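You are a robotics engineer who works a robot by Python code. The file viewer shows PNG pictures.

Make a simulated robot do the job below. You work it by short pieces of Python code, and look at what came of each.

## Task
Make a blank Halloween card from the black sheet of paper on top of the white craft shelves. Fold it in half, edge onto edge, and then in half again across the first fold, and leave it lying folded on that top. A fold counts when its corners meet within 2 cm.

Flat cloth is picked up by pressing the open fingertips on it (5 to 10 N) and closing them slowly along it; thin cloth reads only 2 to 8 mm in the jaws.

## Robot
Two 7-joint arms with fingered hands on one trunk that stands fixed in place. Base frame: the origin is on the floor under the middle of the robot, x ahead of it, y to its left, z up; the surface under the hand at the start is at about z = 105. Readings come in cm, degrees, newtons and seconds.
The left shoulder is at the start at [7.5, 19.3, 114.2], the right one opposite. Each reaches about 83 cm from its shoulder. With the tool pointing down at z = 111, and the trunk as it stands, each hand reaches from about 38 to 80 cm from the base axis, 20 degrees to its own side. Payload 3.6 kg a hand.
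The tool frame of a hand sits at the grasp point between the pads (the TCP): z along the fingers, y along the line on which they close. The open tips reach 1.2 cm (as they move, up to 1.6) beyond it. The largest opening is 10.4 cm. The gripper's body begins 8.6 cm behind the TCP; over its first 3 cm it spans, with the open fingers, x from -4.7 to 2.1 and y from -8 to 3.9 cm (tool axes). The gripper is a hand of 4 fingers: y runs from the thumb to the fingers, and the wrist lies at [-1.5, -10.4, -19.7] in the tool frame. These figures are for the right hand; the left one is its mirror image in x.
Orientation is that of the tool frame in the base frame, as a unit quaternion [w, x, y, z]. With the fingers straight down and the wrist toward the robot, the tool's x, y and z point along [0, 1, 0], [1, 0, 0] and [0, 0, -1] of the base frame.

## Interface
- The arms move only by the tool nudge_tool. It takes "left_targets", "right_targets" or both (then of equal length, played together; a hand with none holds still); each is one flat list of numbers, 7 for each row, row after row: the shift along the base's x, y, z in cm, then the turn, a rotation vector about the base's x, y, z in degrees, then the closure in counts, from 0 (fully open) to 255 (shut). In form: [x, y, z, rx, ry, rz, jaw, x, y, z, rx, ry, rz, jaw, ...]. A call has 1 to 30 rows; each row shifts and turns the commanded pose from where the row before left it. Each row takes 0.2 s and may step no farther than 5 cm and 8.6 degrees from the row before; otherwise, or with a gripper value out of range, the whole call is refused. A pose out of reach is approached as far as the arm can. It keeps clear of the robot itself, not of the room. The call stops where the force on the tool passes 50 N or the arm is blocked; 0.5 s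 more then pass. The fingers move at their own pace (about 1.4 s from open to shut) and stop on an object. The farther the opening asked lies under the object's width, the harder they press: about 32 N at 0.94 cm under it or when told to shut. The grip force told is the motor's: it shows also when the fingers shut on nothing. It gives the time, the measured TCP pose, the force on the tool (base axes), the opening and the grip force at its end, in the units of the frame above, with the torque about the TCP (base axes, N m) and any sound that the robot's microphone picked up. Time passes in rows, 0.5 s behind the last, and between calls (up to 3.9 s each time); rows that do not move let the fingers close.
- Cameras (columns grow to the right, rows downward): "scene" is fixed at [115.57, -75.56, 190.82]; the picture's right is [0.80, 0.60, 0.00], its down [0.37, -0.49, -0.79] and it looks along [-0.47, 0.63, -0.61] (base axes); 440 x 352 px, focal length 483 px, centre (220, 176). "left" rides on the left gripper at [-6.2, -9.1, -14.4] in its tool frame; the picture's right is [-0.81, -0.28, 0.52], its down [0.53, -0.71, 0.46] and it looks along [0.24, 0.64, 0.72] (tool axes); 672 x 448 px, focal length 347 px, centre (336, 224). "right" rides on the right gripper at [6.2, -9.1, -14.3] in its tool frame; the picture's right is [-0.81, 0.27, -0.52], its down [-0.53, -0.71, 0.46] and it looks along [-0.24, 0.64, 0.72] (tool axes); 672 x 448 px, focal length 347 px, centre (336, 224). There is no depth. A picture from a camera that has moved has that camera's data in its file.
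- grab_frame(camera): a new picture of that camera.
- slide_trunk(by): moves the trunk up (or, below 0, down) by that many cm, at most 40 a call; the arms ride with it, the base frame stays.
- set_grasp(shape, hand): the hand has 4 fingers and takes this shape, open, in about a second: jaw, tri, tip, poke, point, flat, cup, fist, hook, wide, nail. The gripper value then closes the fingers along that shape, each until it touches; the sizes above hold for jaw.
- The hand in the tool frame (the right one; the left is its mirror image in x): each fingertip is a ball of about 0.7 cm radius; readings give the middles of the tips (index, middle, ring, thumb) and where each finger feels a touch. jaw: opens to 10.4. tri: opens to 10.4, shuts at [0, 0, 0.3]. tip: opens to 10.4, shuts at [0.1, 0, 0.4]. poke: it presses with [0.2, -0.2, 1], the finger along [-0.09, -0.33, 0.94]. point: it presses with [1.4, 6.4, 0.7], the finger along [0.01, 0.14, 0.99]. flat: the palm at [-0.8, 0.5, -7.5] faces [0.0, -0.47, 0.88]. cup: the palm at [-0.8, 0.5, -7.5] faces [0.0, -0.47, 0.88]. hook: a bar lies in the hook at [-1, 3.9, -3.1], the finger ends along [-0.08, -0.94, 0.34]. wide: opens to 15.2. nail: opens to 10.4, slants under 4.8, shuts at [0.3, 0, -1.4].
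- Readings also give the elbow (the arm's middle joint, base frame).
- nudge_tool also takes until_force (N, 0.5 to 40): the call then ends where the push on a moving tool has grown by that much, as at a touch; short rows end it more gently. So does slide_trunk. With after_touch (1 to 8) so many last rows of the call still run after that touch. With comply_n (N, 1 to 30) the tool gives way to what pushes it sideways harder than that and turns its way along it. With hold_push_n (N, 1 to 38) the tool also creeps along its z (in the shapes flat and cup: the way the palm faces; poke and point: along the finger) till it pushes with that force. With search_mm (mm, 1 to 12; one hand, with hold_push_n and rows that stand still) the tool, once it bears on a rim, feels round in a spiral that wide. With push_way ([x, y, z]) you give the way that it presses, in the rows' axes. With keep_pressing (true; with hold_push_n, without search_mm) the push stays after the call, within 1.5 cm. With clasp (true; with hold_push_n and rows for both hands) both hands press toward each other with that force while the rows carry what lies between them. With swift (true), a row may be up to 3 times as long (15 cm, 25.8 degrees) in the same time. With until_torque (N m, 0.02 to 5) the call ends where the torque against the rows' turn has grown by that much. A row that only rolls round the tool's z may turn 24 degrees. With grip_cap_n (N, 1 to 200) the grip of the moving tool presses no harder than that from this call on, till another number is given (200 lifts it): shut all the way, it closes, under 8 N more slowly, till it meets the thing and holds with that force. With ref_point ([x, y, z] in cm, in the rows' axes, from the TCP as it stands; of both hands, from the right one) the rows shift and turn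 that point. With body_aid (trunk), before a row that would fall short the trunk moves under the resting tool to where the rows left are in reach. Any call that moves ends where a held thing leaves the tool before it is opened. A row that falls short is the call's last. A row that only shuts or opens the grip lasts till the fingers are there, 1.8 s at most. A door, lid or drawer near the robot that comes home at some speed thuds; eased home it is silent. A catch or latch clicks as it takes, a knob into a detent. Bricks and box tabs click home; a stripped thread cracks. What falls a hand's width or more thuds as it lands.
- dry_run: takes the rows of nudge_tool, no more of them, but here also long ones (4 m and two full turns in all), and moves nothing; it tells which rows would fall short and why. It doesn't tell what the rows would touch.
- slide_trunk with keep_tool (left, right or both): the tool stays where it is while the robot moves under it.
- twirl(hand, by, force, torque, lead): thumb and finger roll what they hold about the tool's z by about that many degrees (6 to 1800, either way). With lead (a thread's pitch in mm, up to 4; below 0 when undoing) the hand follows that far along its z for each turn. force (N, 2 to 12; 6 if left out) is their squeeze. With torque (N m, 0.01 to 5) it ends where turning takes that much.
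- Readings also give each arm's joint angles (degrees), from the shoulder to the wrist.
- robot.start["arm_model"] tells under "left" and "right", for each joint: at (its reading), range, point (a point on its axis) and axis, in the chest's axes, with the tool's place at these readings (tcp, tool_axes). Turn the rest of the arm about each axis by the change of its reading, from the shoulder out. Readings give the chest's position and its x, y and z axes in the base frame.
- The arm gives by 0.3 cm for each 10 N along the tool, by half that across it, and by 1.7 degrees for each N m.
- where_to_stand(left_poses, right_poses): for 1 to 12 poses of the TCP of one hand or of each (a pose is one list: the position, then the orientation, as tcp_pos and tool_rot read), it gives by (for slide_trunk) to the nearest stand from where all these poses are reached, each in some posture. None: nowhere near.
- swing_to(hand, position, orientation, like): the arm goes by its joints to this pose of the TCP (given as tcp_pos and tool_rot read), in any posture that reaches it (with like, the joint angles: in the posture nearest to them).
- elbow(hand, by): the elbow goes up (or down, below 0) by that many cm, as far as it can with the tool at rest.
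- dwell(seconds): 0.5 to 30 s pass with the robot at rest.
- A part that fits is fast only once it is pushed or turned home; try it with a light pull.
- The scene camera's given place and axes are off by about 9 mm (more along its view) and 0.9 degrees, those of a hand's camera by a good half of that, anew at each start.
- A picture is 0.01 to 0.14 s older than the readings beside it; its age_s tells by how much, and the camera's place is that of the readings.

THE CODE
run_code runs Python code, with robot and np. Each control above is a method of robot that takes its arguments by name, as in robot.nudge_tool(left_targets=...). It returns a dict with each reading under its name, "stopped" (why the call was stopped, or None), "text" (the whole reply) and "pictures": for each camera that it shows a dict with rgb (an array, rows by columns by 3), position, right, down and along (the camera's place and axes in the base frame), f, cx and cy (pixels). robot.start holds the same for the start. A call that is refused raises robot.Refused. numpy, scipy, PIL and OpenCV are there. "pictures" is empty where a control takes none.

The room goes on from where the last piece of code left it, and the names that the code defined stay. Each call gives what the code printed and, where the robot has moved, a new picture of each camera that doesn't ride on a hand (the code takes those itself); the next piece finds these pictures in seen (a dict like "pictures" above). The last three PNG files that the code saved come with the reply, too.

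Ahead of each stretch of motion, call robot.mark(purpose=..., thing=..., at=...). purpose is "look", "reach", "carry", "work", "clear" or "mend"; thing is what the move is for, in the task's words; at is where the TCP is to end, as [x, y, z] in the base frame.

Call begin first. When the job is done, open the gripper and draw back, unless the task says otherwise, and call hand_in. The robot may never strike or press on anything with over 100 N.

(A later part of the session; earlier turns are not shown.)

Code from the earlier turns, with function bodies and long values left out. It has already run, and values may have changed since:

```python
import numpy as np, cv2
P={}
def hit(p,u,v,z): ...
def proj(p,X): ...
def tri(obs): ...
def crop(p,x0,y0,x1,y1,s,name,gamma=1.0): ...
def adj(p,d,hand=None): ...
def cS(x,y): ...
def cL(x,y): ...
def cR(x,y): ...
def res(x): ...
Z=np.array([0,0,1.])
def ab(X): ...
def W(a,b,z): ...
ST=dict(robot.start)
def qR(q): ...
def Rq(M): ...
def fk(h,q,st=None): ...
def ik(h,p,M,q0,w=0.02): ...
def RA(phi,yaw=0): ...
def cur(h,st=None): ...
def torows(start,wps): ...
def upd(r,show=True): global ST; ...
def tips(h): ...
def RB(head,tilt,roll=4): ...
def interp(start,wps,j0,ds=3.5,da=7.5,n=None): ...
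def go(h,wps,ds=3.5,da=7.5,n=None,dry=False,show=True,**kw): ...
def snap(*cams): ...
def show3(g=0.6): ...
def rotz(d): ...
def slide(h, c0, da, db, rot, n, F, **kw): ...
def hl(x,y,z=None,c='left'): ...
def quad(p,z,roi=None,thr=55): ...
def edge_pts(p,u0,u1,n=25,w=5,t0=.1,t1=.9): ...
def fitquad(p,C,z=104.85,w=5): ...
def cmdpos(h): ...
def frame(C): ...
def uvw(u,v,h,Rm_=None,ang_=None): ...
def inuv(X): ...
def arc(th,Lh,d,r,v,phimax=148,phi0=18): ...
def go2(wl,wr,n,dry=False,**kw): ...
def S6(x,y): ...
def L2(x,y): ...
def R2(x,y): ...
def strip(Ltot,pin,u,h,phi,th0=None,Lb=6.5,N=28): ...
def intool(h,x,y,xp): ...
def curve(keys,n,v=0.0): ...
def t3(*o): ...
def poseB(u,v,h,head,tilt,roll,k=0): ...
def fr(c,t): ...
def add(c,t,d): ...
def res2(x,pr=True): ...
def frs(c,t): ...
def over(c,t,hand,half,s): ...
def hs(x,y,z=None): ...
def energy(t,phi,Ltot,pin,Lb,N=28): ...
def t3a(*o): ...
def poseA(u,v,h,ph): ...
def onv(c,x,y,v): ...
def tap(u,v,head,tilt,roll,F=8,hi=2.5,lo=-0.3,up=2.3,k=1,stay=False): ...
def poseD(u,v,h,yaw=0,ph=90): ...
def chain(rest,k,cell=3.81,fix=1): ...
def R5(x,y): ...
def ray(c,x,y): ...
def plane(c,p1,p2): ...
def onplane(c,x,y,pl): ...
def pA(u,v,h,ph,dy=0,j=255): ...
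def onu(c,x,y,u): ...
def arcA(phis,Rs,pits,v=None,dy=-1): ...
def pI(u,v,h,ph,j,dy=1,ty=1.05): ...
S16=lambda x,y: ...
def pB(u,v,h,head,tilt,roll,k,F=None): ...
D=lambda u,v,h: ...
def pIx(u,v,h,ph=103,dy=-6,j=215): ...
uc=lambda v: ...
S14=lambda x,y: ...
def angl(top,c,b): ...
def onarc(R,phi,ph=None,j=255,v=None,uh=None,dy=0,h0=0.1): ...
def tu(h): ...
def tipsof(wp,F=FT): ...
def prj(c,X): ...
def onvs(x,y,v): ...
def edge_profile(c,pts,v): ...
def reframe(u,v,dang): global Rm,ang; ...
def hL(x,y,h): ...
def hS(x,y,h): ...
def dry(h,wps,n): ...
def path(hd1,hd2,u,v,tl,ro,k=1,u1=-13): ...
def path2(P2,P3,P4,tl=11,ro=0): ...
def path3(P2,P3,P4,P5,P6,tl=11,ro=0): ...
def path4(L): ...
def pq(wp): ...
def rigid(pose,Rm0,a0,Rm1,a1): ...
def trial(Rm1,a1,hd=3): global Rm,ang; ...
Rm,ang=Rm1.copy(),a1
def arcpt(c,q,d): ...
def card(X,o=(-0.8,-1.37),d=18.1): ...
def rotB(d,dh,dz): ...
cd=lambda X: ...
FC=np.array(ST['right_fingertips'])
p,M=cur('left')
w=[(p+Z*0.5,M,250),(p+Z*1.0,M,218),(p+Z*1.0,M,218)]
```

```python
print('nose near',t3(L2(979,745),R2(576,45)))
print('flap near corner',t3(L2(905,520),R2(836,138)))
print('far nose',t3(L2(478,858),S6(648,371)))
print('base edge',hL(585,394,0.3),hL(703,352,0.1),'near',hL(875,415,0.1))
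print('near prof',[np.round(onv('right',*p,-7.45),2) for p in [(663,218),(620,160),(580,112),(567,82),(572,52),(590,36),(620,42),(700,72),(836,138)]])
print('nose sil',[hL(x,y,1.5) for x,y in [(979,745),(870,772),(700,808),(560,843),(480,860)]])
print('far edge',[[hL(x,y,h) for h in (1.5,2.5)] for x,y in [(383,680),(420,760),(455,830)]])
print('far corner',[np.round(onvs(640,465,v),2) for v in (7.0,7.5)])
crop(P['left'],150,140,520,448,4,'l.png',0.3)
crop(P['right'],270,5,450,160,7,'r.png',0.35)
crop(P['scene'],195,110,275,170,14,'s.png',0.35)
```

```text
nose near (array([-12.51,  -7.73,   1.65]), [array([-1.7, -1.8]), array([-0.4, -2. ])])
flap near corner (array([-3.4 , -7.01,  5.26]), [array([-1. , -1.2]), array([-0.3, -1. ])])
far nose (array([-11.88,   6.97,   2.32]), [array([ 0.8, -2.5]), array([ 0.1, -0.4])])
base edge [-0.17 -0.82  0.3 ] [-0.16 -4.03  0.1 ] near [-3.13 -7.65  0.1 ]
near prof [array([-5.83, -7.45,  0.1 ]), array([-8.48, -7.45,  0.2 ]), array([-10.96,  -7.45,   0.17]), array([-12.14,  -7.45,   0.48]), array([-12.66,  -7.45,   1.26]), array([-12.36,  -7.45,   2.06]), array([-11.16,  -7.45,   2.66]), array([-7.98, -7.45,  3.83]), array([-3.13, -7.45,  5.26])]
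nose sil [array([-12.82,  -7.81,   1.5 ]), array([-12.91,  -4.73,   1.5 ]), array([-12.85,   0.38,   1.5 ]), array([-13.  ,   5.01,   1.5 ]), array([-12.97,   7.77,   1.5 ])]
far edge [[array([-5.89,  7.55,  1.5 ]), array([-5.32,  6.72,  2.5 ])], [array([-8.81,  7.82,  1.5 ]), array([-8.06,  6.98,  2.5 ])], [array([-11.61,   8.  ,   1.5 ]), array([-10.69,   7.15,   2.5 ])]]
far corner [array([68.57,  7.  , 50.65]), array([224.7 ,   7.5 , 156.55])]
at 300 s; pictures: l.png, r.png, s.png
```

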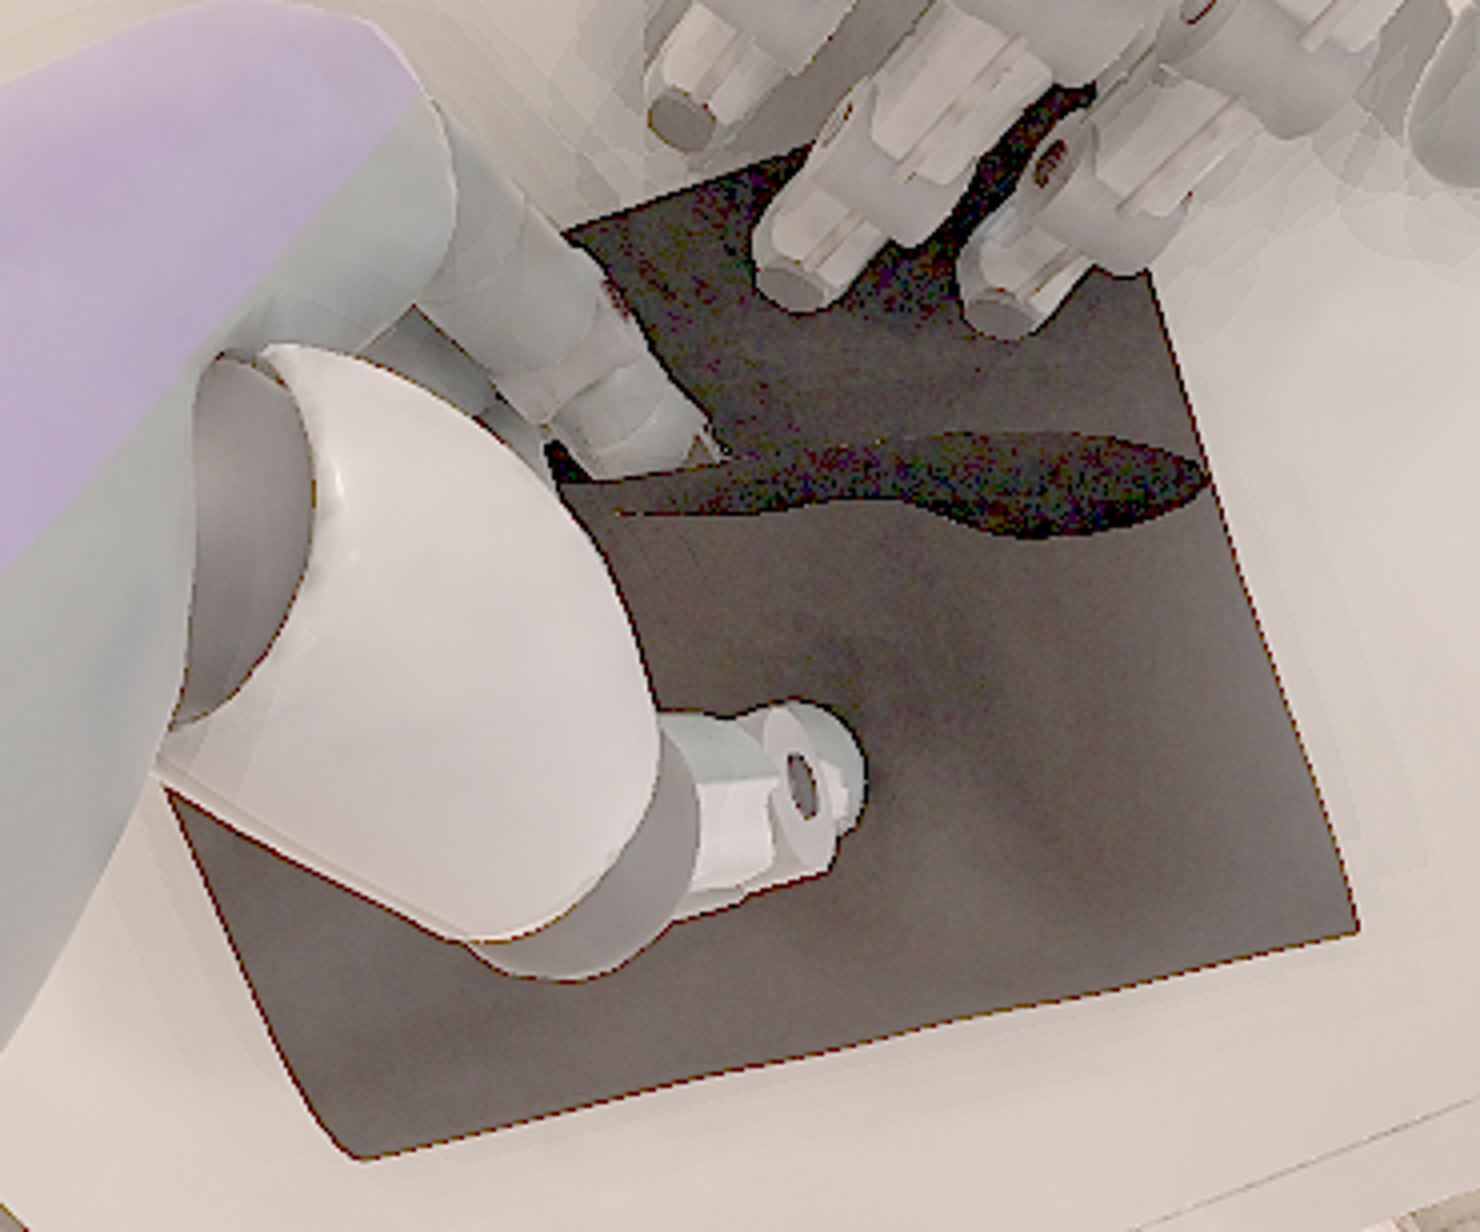

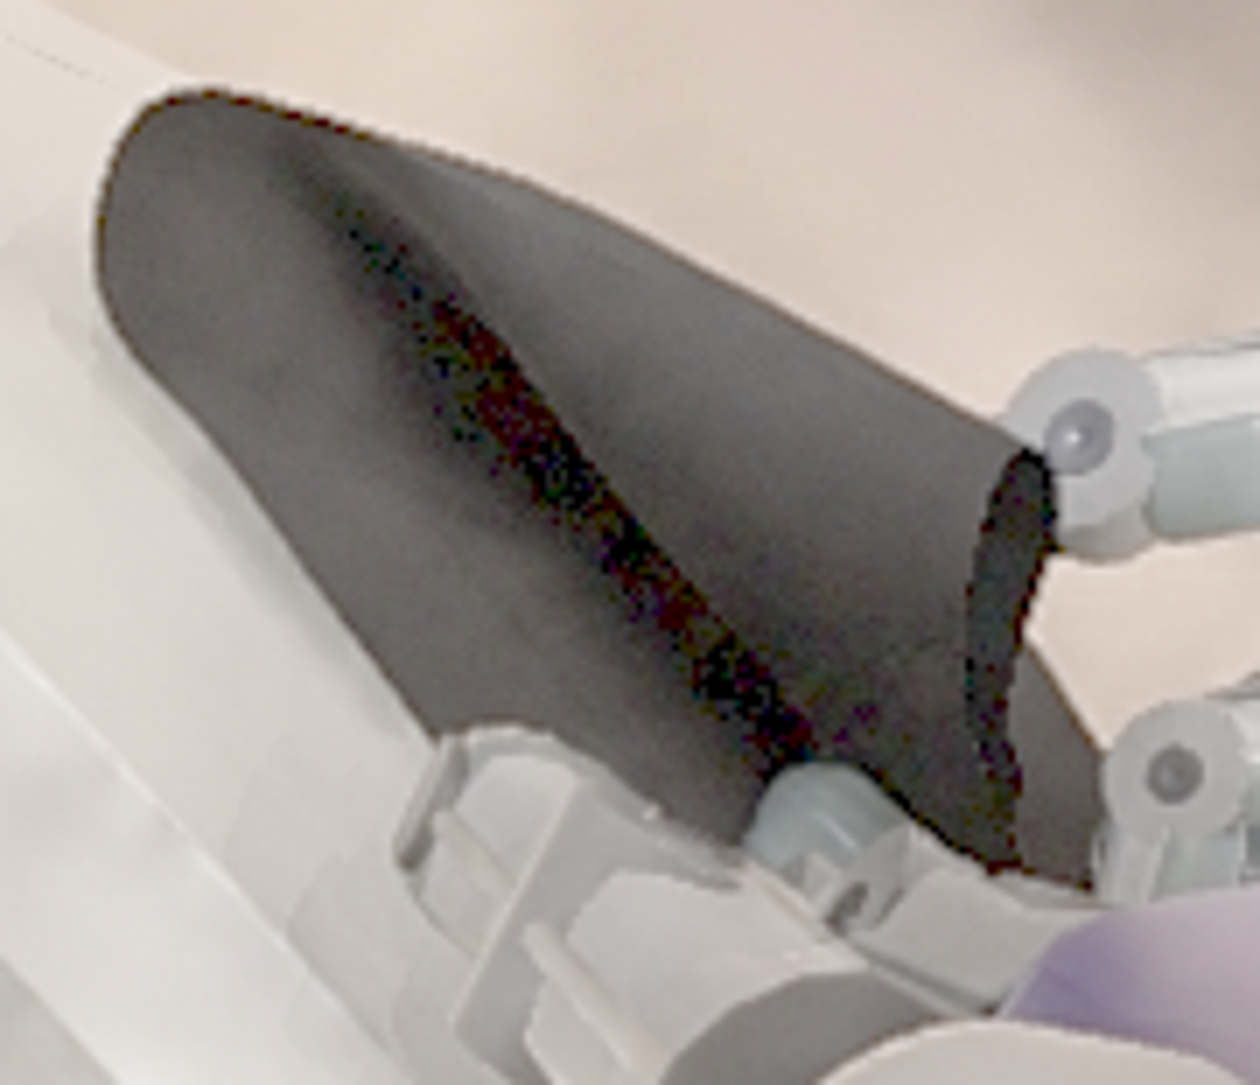

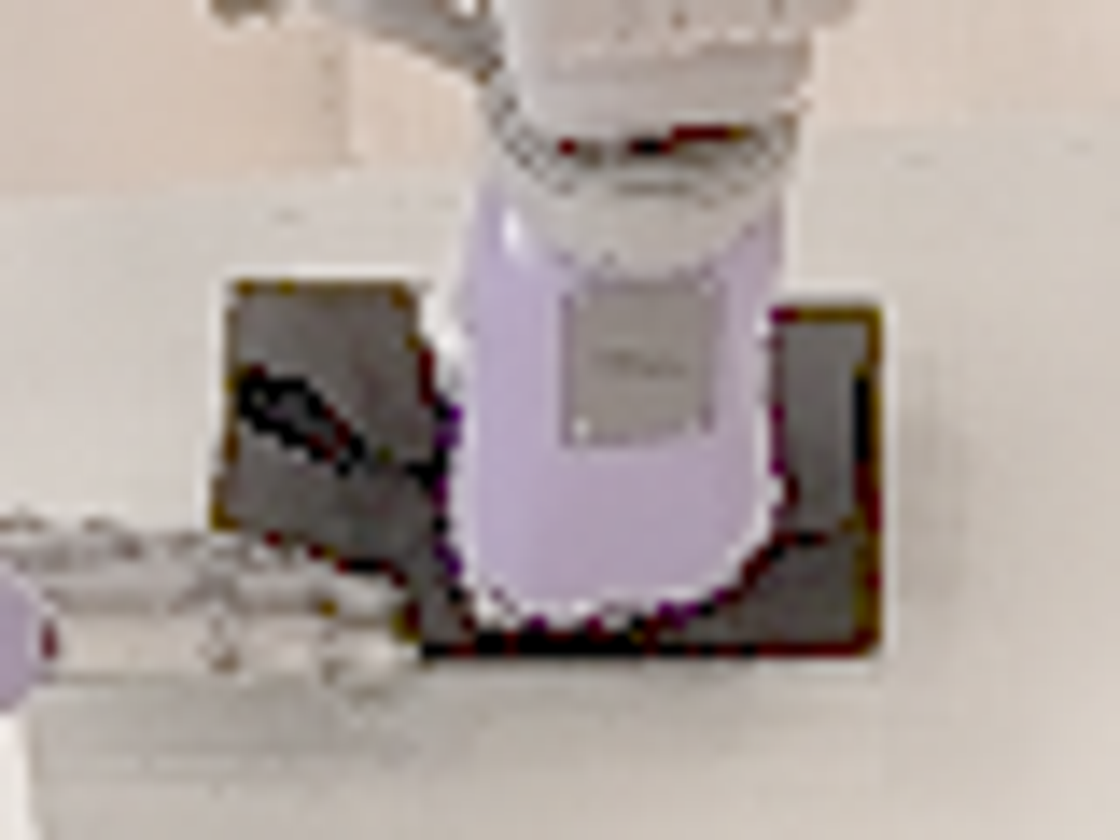

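```python
p,M=cur('left')
q=p+D(-0.1,1.2,0.1)
w=[(q,M,218),(q,M,255),(q,M,255)]
robot.mark(purpose='mend',thing='black sheet of paper',at=[float(x) for x in q])
r=go('left',w,n=[3,3,5],grip_cap_n=5)
print(tu('left'));print(tu('right'),ST['left_fingertips'])
show3()
```

```text
t 303.7 stopped: None
left abz [ 11.07  51.29 107.35] F [-0.07  1.34 -0.2 ] gap 0.47 grip 5.1 q [148.3, 44.8, -107.1, 88.2, 108.6, -112.5, -2.2]
right abz [ 17.53  37.5  100.61] F [ 0.92 -0.78 10.  ] gap 0.0 grip 0.0 q [130.0, 24.0, -93.3, 127.0, -125.5, 46.1, -128.0]
[[-5.17 -0.55  1.6 ]
 [-1.27  1.69  5.8 ]
 [-1.31  3.38  6.35]
 [-6.05 -0.55  2.99]]
[[ -2.09  -6.38   0.59]
 [ -0.96  -4.14   0.66]
 [  1.34  -3.55   1.08]
 [ -1.94 -11.65   1.47]] [[-0.25, 0.72, 0.28], [0.84, -0.29, -5.69], [2.48, -0.5, -6.35], [0.0, -0.91, 0.19]]
at 304 s; pictures: scene, s.png, l.png, r.png
```

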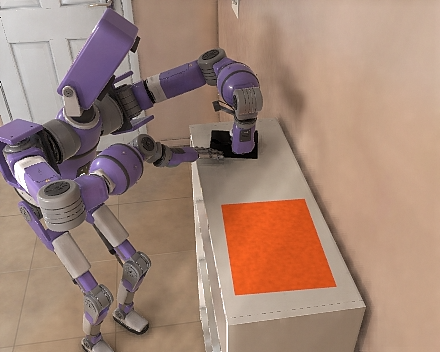

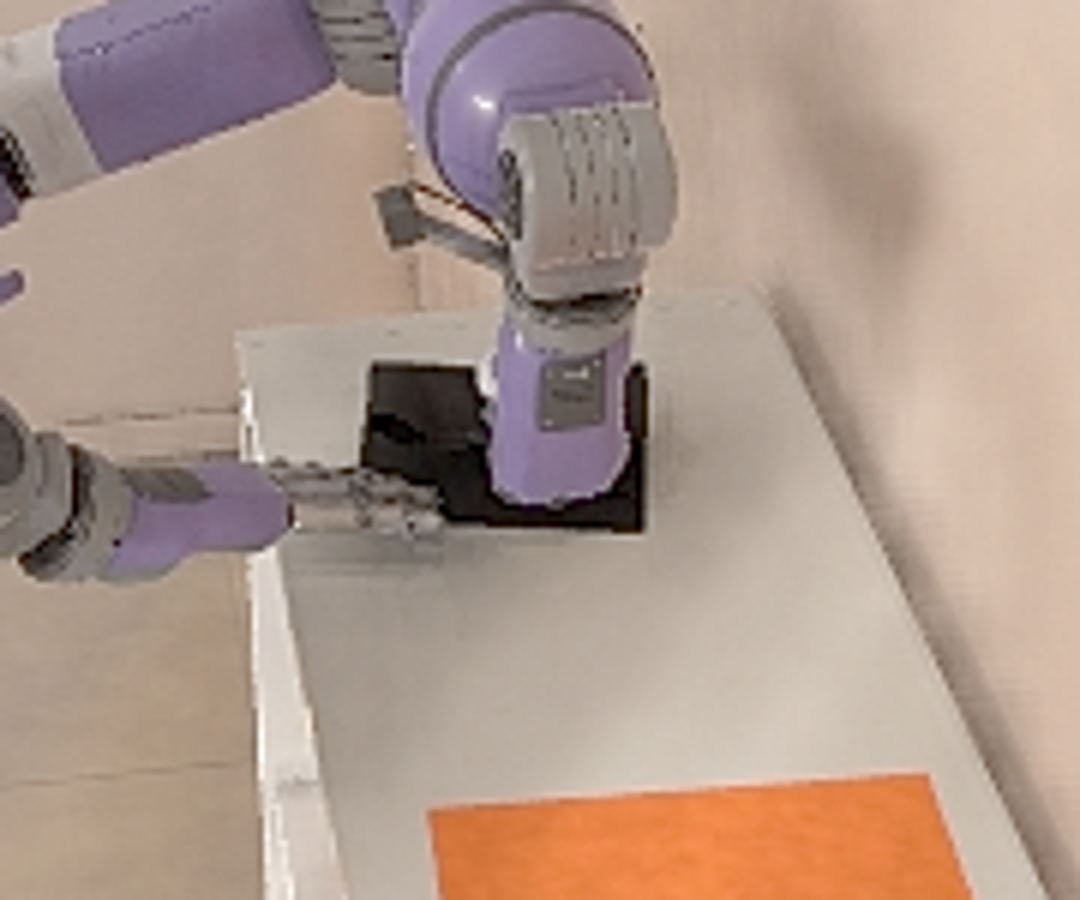

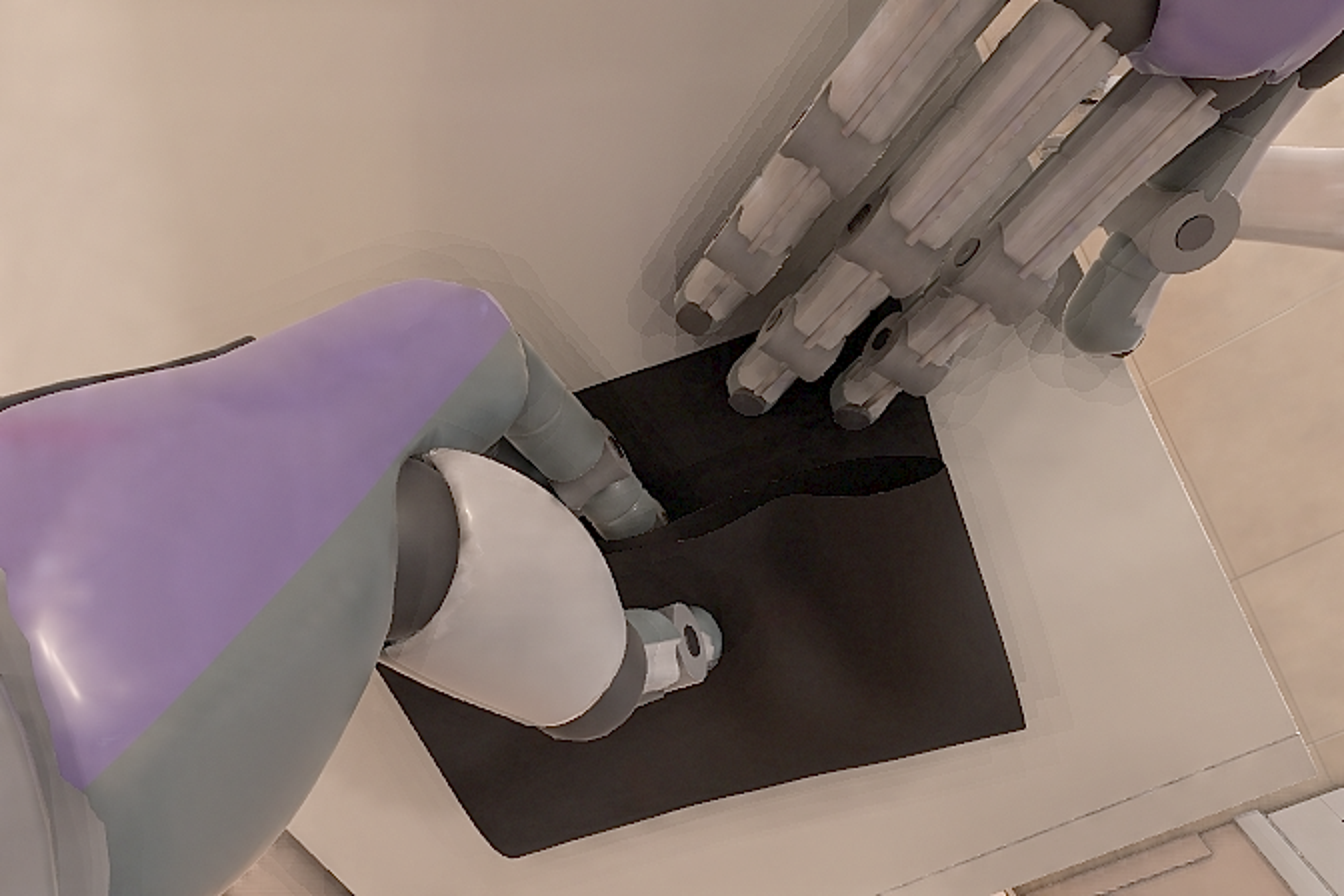

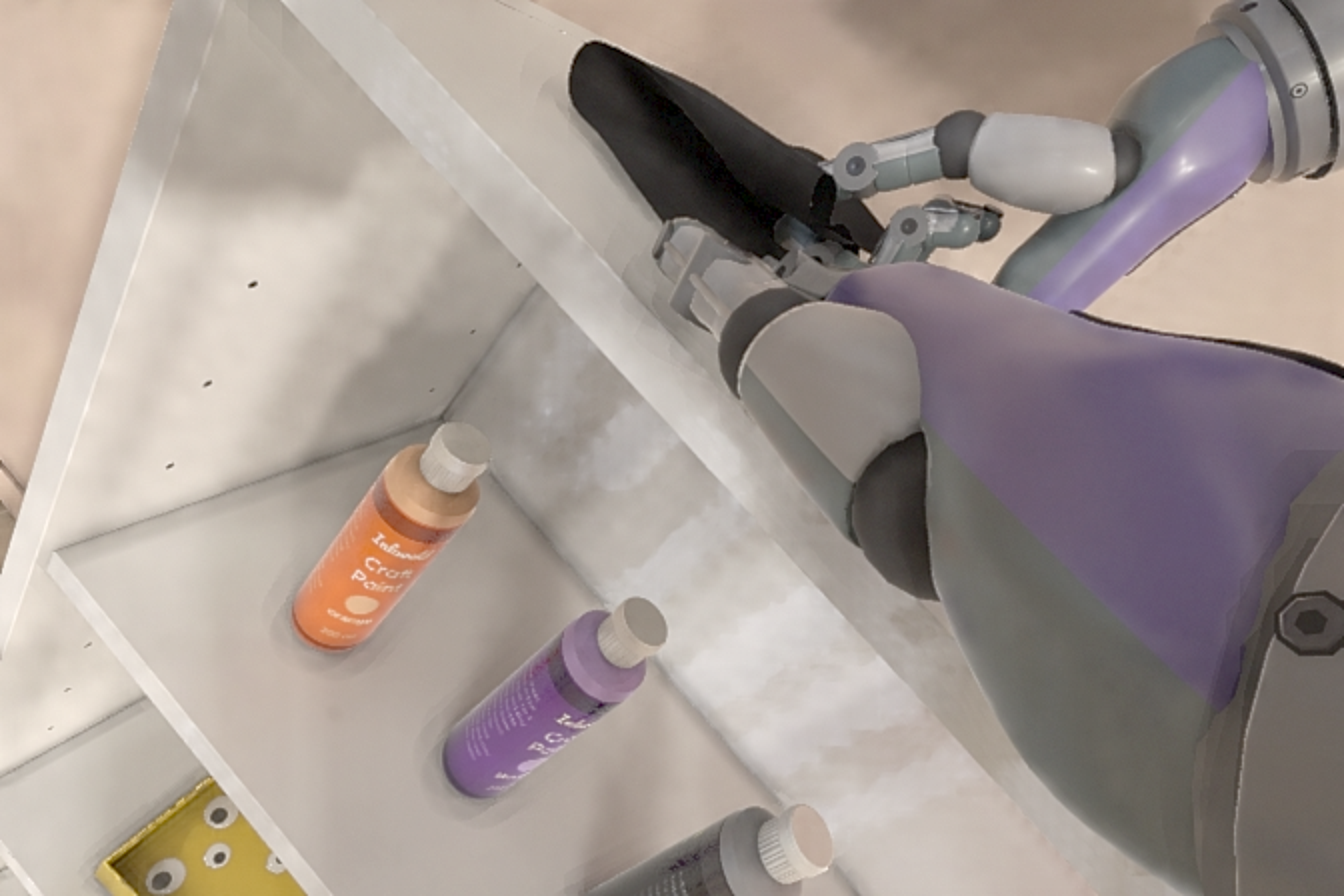

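```python
print('edge at pinch',[hL(655,540,h) for h in (2.8,3.3,3.8)])
print('near corner',t3(L2(944,464),R2(829,172)))
print('base edge',hL(575,392,0.3),hL(755,331,0.1),'near',hL(925,398,0.1))
print('nose sil',[hL(x,y,1.5) for x,y in [(1025,727),(870,765),(700,805),(515,857)]])
TIPA=np.array([-0.12,-0.1,0.235])
p,M=cur('left');print(inuv(p+M@TIPA))
yaw=np.degrees(np.arctan2(-ab(M[:,2])[1],-ab(M[:,2])[0]))-ang;print('dy',yaw,'pitch',180-np.degrees(np.arcsin(-M[2,2])))
w=[pA(-4.6,-0.55,3.4,146,14),pA(-2.0,-0.55,4.1,146,12),pA(0.3,-0.55,3.8,146,10),pA(0.5,-0.55,1.3,146,10)]
print(dry('left',w,[2,3,3,4]))
```

```text
edge at pinch [array([-3.59, -0.43,  2.8 ]), array([-3.36, -0.56,  3.3 ]), array([-3.14, -0.69,  3.8 ])]
near corner (array([-2.96, -6.85,  4.54]), [array([-0.4, -0.5]), array([-0.2, -0.4])])
base edge [-0.07  0.73  0.3 ] [-0.11 -4.13  0.1 ] near [-3.14 -7.69  0.1 ]
nose sil [array([-12.69,  -7.87,   1.5 ]), array([-12.81,  -3.52,   1.5 ]), array([-12.9 ,   1.66,   1.5 ]), array([-13.33,   8.01,   1.5 ])]
[-5.61 -0.55  2.3 ]
dy 15.870586367237351 pitch 145.63326183428006
every row is in reach
at 304 s; pictures: scene
```

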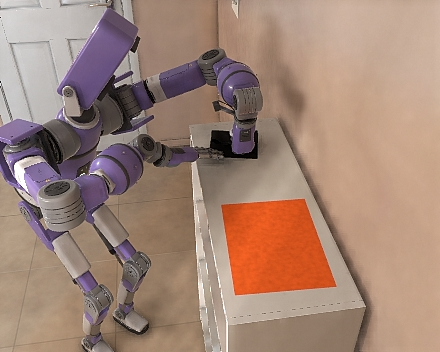

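```python
p,M=cur('right')
robot.mark(purpose='mend',thing='black sheet of paper',at=[float(x) for x in p])
r=upd(robot.nudge_tool(right_targets=[0,0,0,0,0,0,0]*2,hold_push_n=16,push_way=[0,0,-1],keep_pressing=True),False)
DY=15.8
w=[pA(-4.8,-0.55,3.3,146,DY),pA(-2.4,-0.55,3.9,146,DY),pA(-0.2,-0.55,3.3,146,DY)]
robot.mark(purpose='mend',thing='black sheet of paper',at=[float(x) for x in w[-1][0]])
r=go('left',w,n=[2,3,3],until_force=6)
print(tu('left'));print(tu('right'))
show3()
```

```text
t 308.0 stopped: None
left abz [ 16.16  50.14 108.24] F [-1.48 -0.07  1.  ] gap 0.5 grip 4.9 q [149.0, 34.3, -110.1, 78.7, 112.5, -110.9, -2.5]
right abz [ 17.46  37.65 100.3 ] F [ 0.07  0.78 16.7 ] gap 9.62 grip 0.0 q [128.8, 24.3, -93.2, 127.4, -127.8, 45.8, -127.2]
[[-0.08 -0.32  2.55]
 [ 3.98  1.79  6.64]
 [ 3.95  3.49  7.19]
 [-0.83 -0.44  3.89]]
[[ -2.14  -6.29   0.59]
 [ -0.96  -4.04   0.48]
 [  1.3   -3.5    0.94]
 [ -1.98 -11.6    1.23]]
at 308 s; pictures: scene, s.png, l.png, r.png
```

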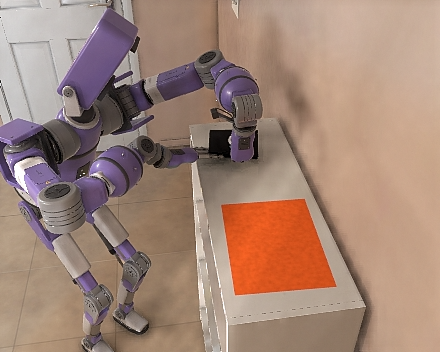

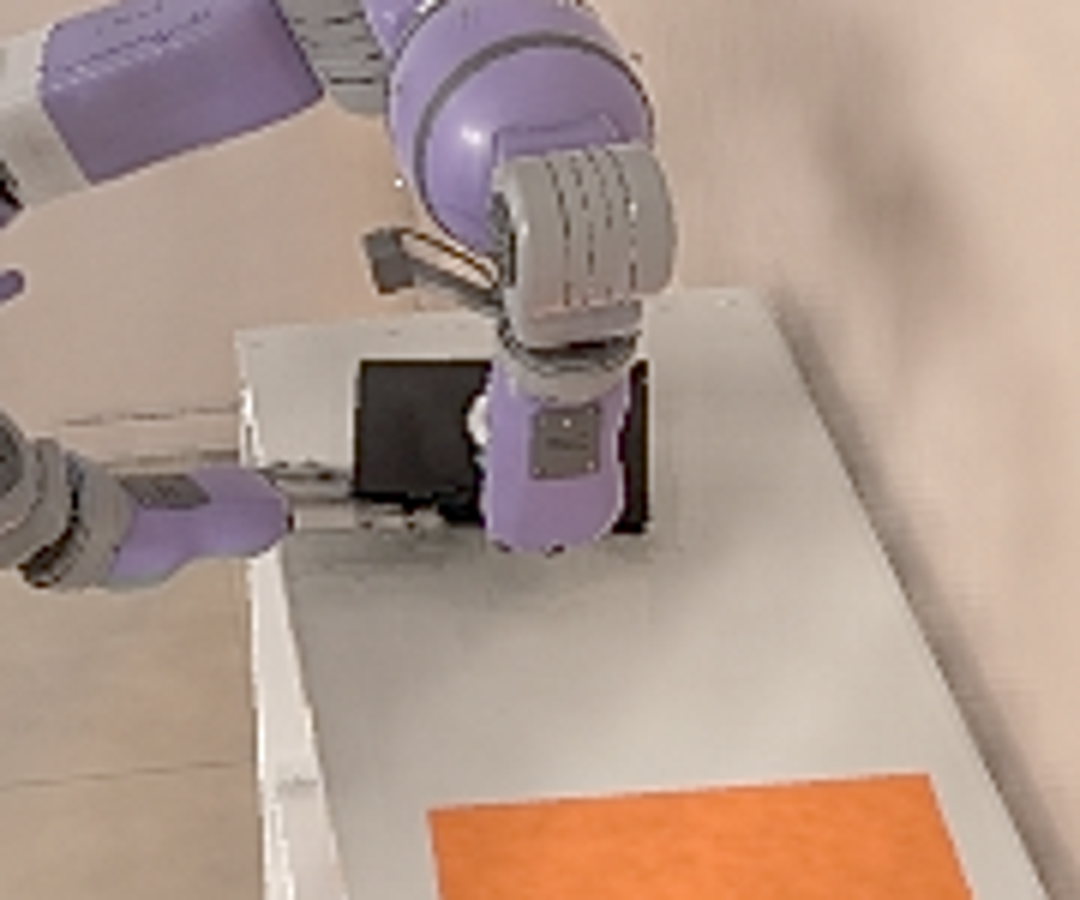

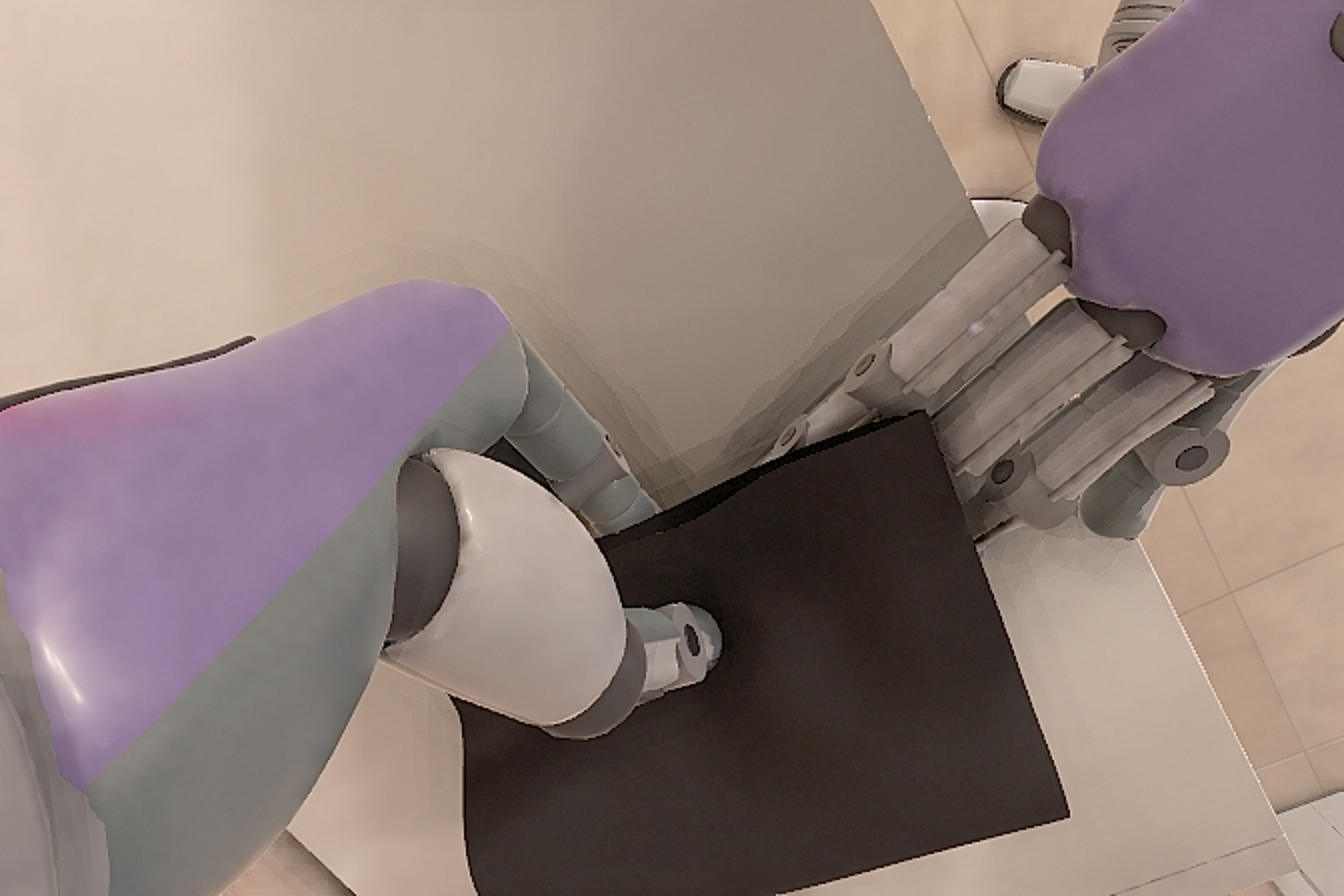

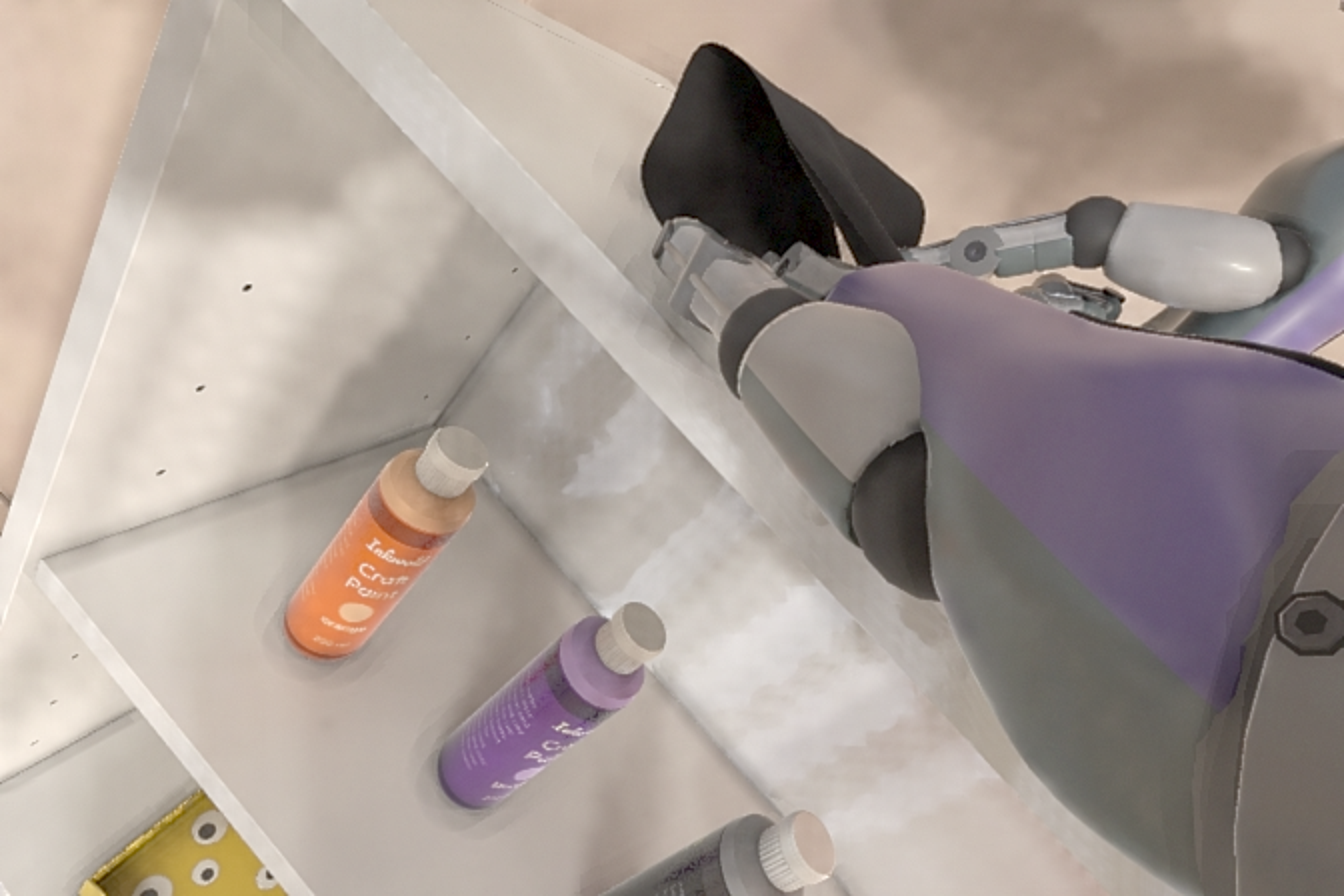

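```python
print('top corner',t3(L2(1070,816),R2(708,44)))
pts=[(663,222),(647,198),(641,175),(648,150),(668,112),(686,70),(700,46),(715,43),(740,58),(790,125),(860,215),(905,260)]
Q=np.array([onv('right',*p,-7.6) for p in pts]);print(np.round(Q,2))
print('near corner',t3(L2(925,410),S6(353,495)))
print('far sil',t3(R2(912,188),S6(648,363)))
print('far edge',[hL(x,y,h) for x,y,h in [(452,697,3.5),(463,760,4),(465,850,4.3),(478,893,4.3)]])
crop(P['right'],300,10,480,150,7,'r.png',0.35)
crop(P['scene'],195,110,275,170,14,'s.png',0.35)
```

```text
top corner (array([-8.14, -7.97,  4.58]), [array([-0.6, -0.7]), array([-0. , -0.7])])
[[-5.79 -7.6   0.02]
 [-6.81 -7.6   0.12]
 [-7.52 -7.6   0.45]
 [-7.87 -7.6   1.14]
 [-8.11 -7.6   2.37]
 [-8.48 -7.6   3.58]
 [-8.58 -7.6   4.33]
 [-8.21 -7.6   4.68]
 [-7.19 -7.6   4.88]
 [-4.53 -7.6   4.61]
 [-1.14 -7.6   4.32]
 [ 0.63 -7.6   4.36]]
near corner (array([ 2.95, -7.24,  3.53]), [array([ 2. , -0.4]), array([0.2, 0.1])])
far sil (array([-6.14,  6.98,  5.84]), [array([ 1.1, -4.4]), array([0.1, 1.2])])
far edge [array([-0.99,  6.42,  3.5 ]), array([-2.65,  6.69,  4.  ]), array([-5.36,  7.81,  4.3 ]), array([-6.99,  8.17,  4.3 ])]
at 308 s; pictures: r.png, s.png
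```

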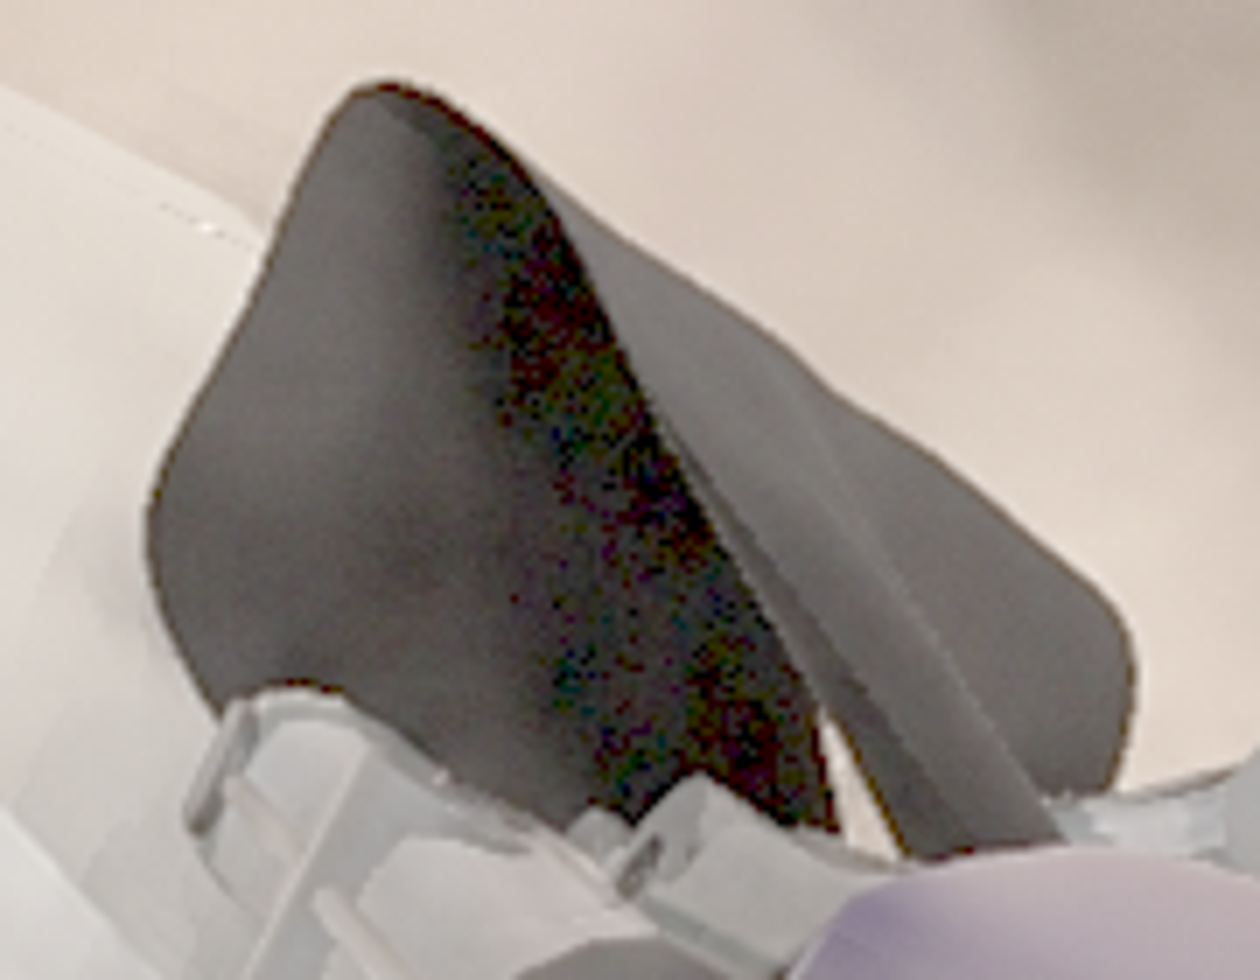

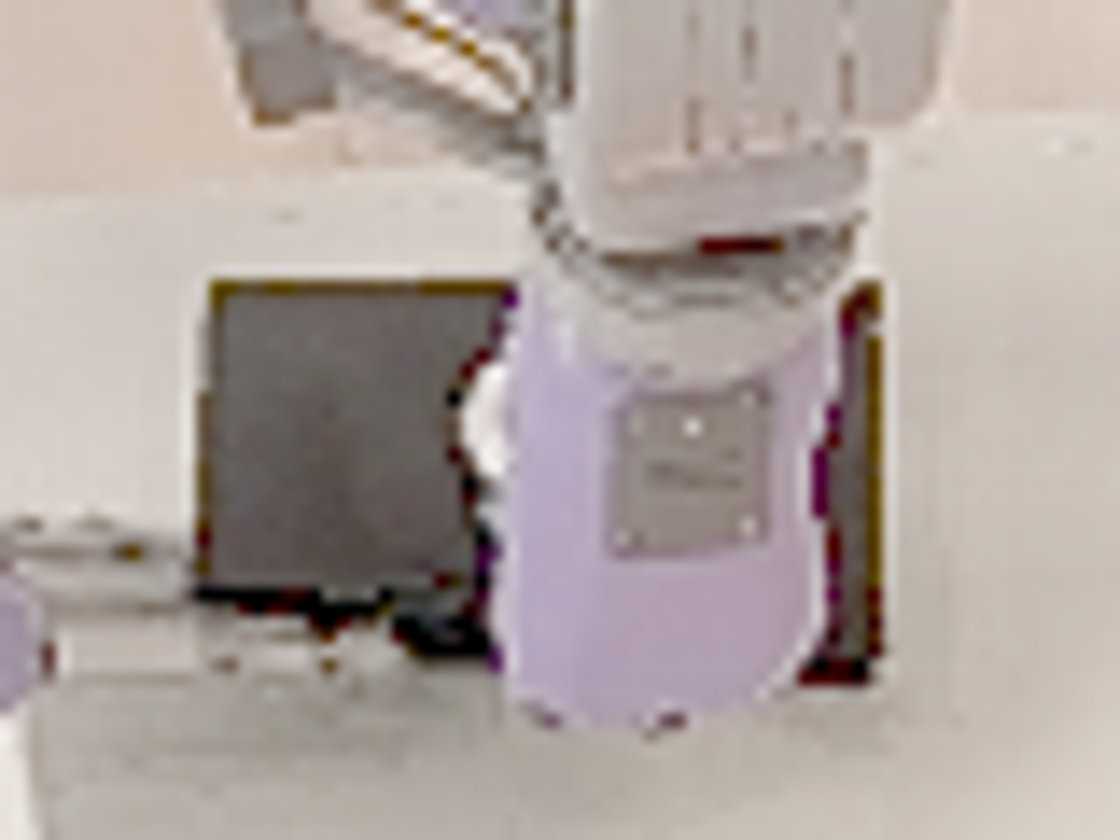

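```python
w=[pA(0.1,-0.5,2.3,146,DY),pA(0.15,-0.5,0.9,146,DY)]
robot.mark(purpose='mend',thing='black sheet of paper',at=[float(x) for x in w[-1][0]])
r=go('left',w,n=[2,5],until_force=5)
r=upd(robot.nudge_tool(left_targets=[0,0,0,0,0,0,255]*2,hold_push_n=5,push_way=[0,0,-1],keep_pressing=True))
print(tu('left'));print(tu('right'))
show3()
```

```text
t 310.0 stopped: stopped in row 7 (left hand): the force on the tool changed by as much as was asked; the commanded pose now lies on the row's line, as far along as the tool got
left abz [ 16.77  49.81 106.46] F [0.57 0.57 1.8 ] gap 0.5 grip 4.6 q [147.1, 34.2, -109.8, 79.7, 111.6, -108.9, -1.4]
right abz [ 17.46  37.6  100.29] F [ 0.71 -0.99 15.6 ] gap 0.03 grip 0.0 q [128.8, 24.4, -93.2, 127.5, -127.8, 45.7, -127.3]
t 310.9 stopped: None
left abz [ 16.77  49.81 106.42] F [-0.42 -0.    3.9 ] gap 0.5 grip 5.2 q [147.0, 34.2, -109.8, 79.7, 111.6, -108.9, -1.4]
right abz [ 17.46  37.61 100.3 ] F [-0.    0.14 17.6 ] gap 9.6 grip 0.1 q [128.8, 24.3, -93.2, 127.5, -127.9, 45.8, -127.2]
[[ 0.6  -0.45  0.74]
 [ 4.63  1.61  4.87]
 [ 4.59  3.3   5.42]
 [-0.25 -0.62  2.02]]
[[ -2.06  -6.31   0.59]
 [ -1.06  -4.07   0.48]
 [  1.36  -3.6    0.81]
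 [ -1.97 -11.66   1.23]]
at 311 s; pictures: scene, s.png, l.png, r.png
```

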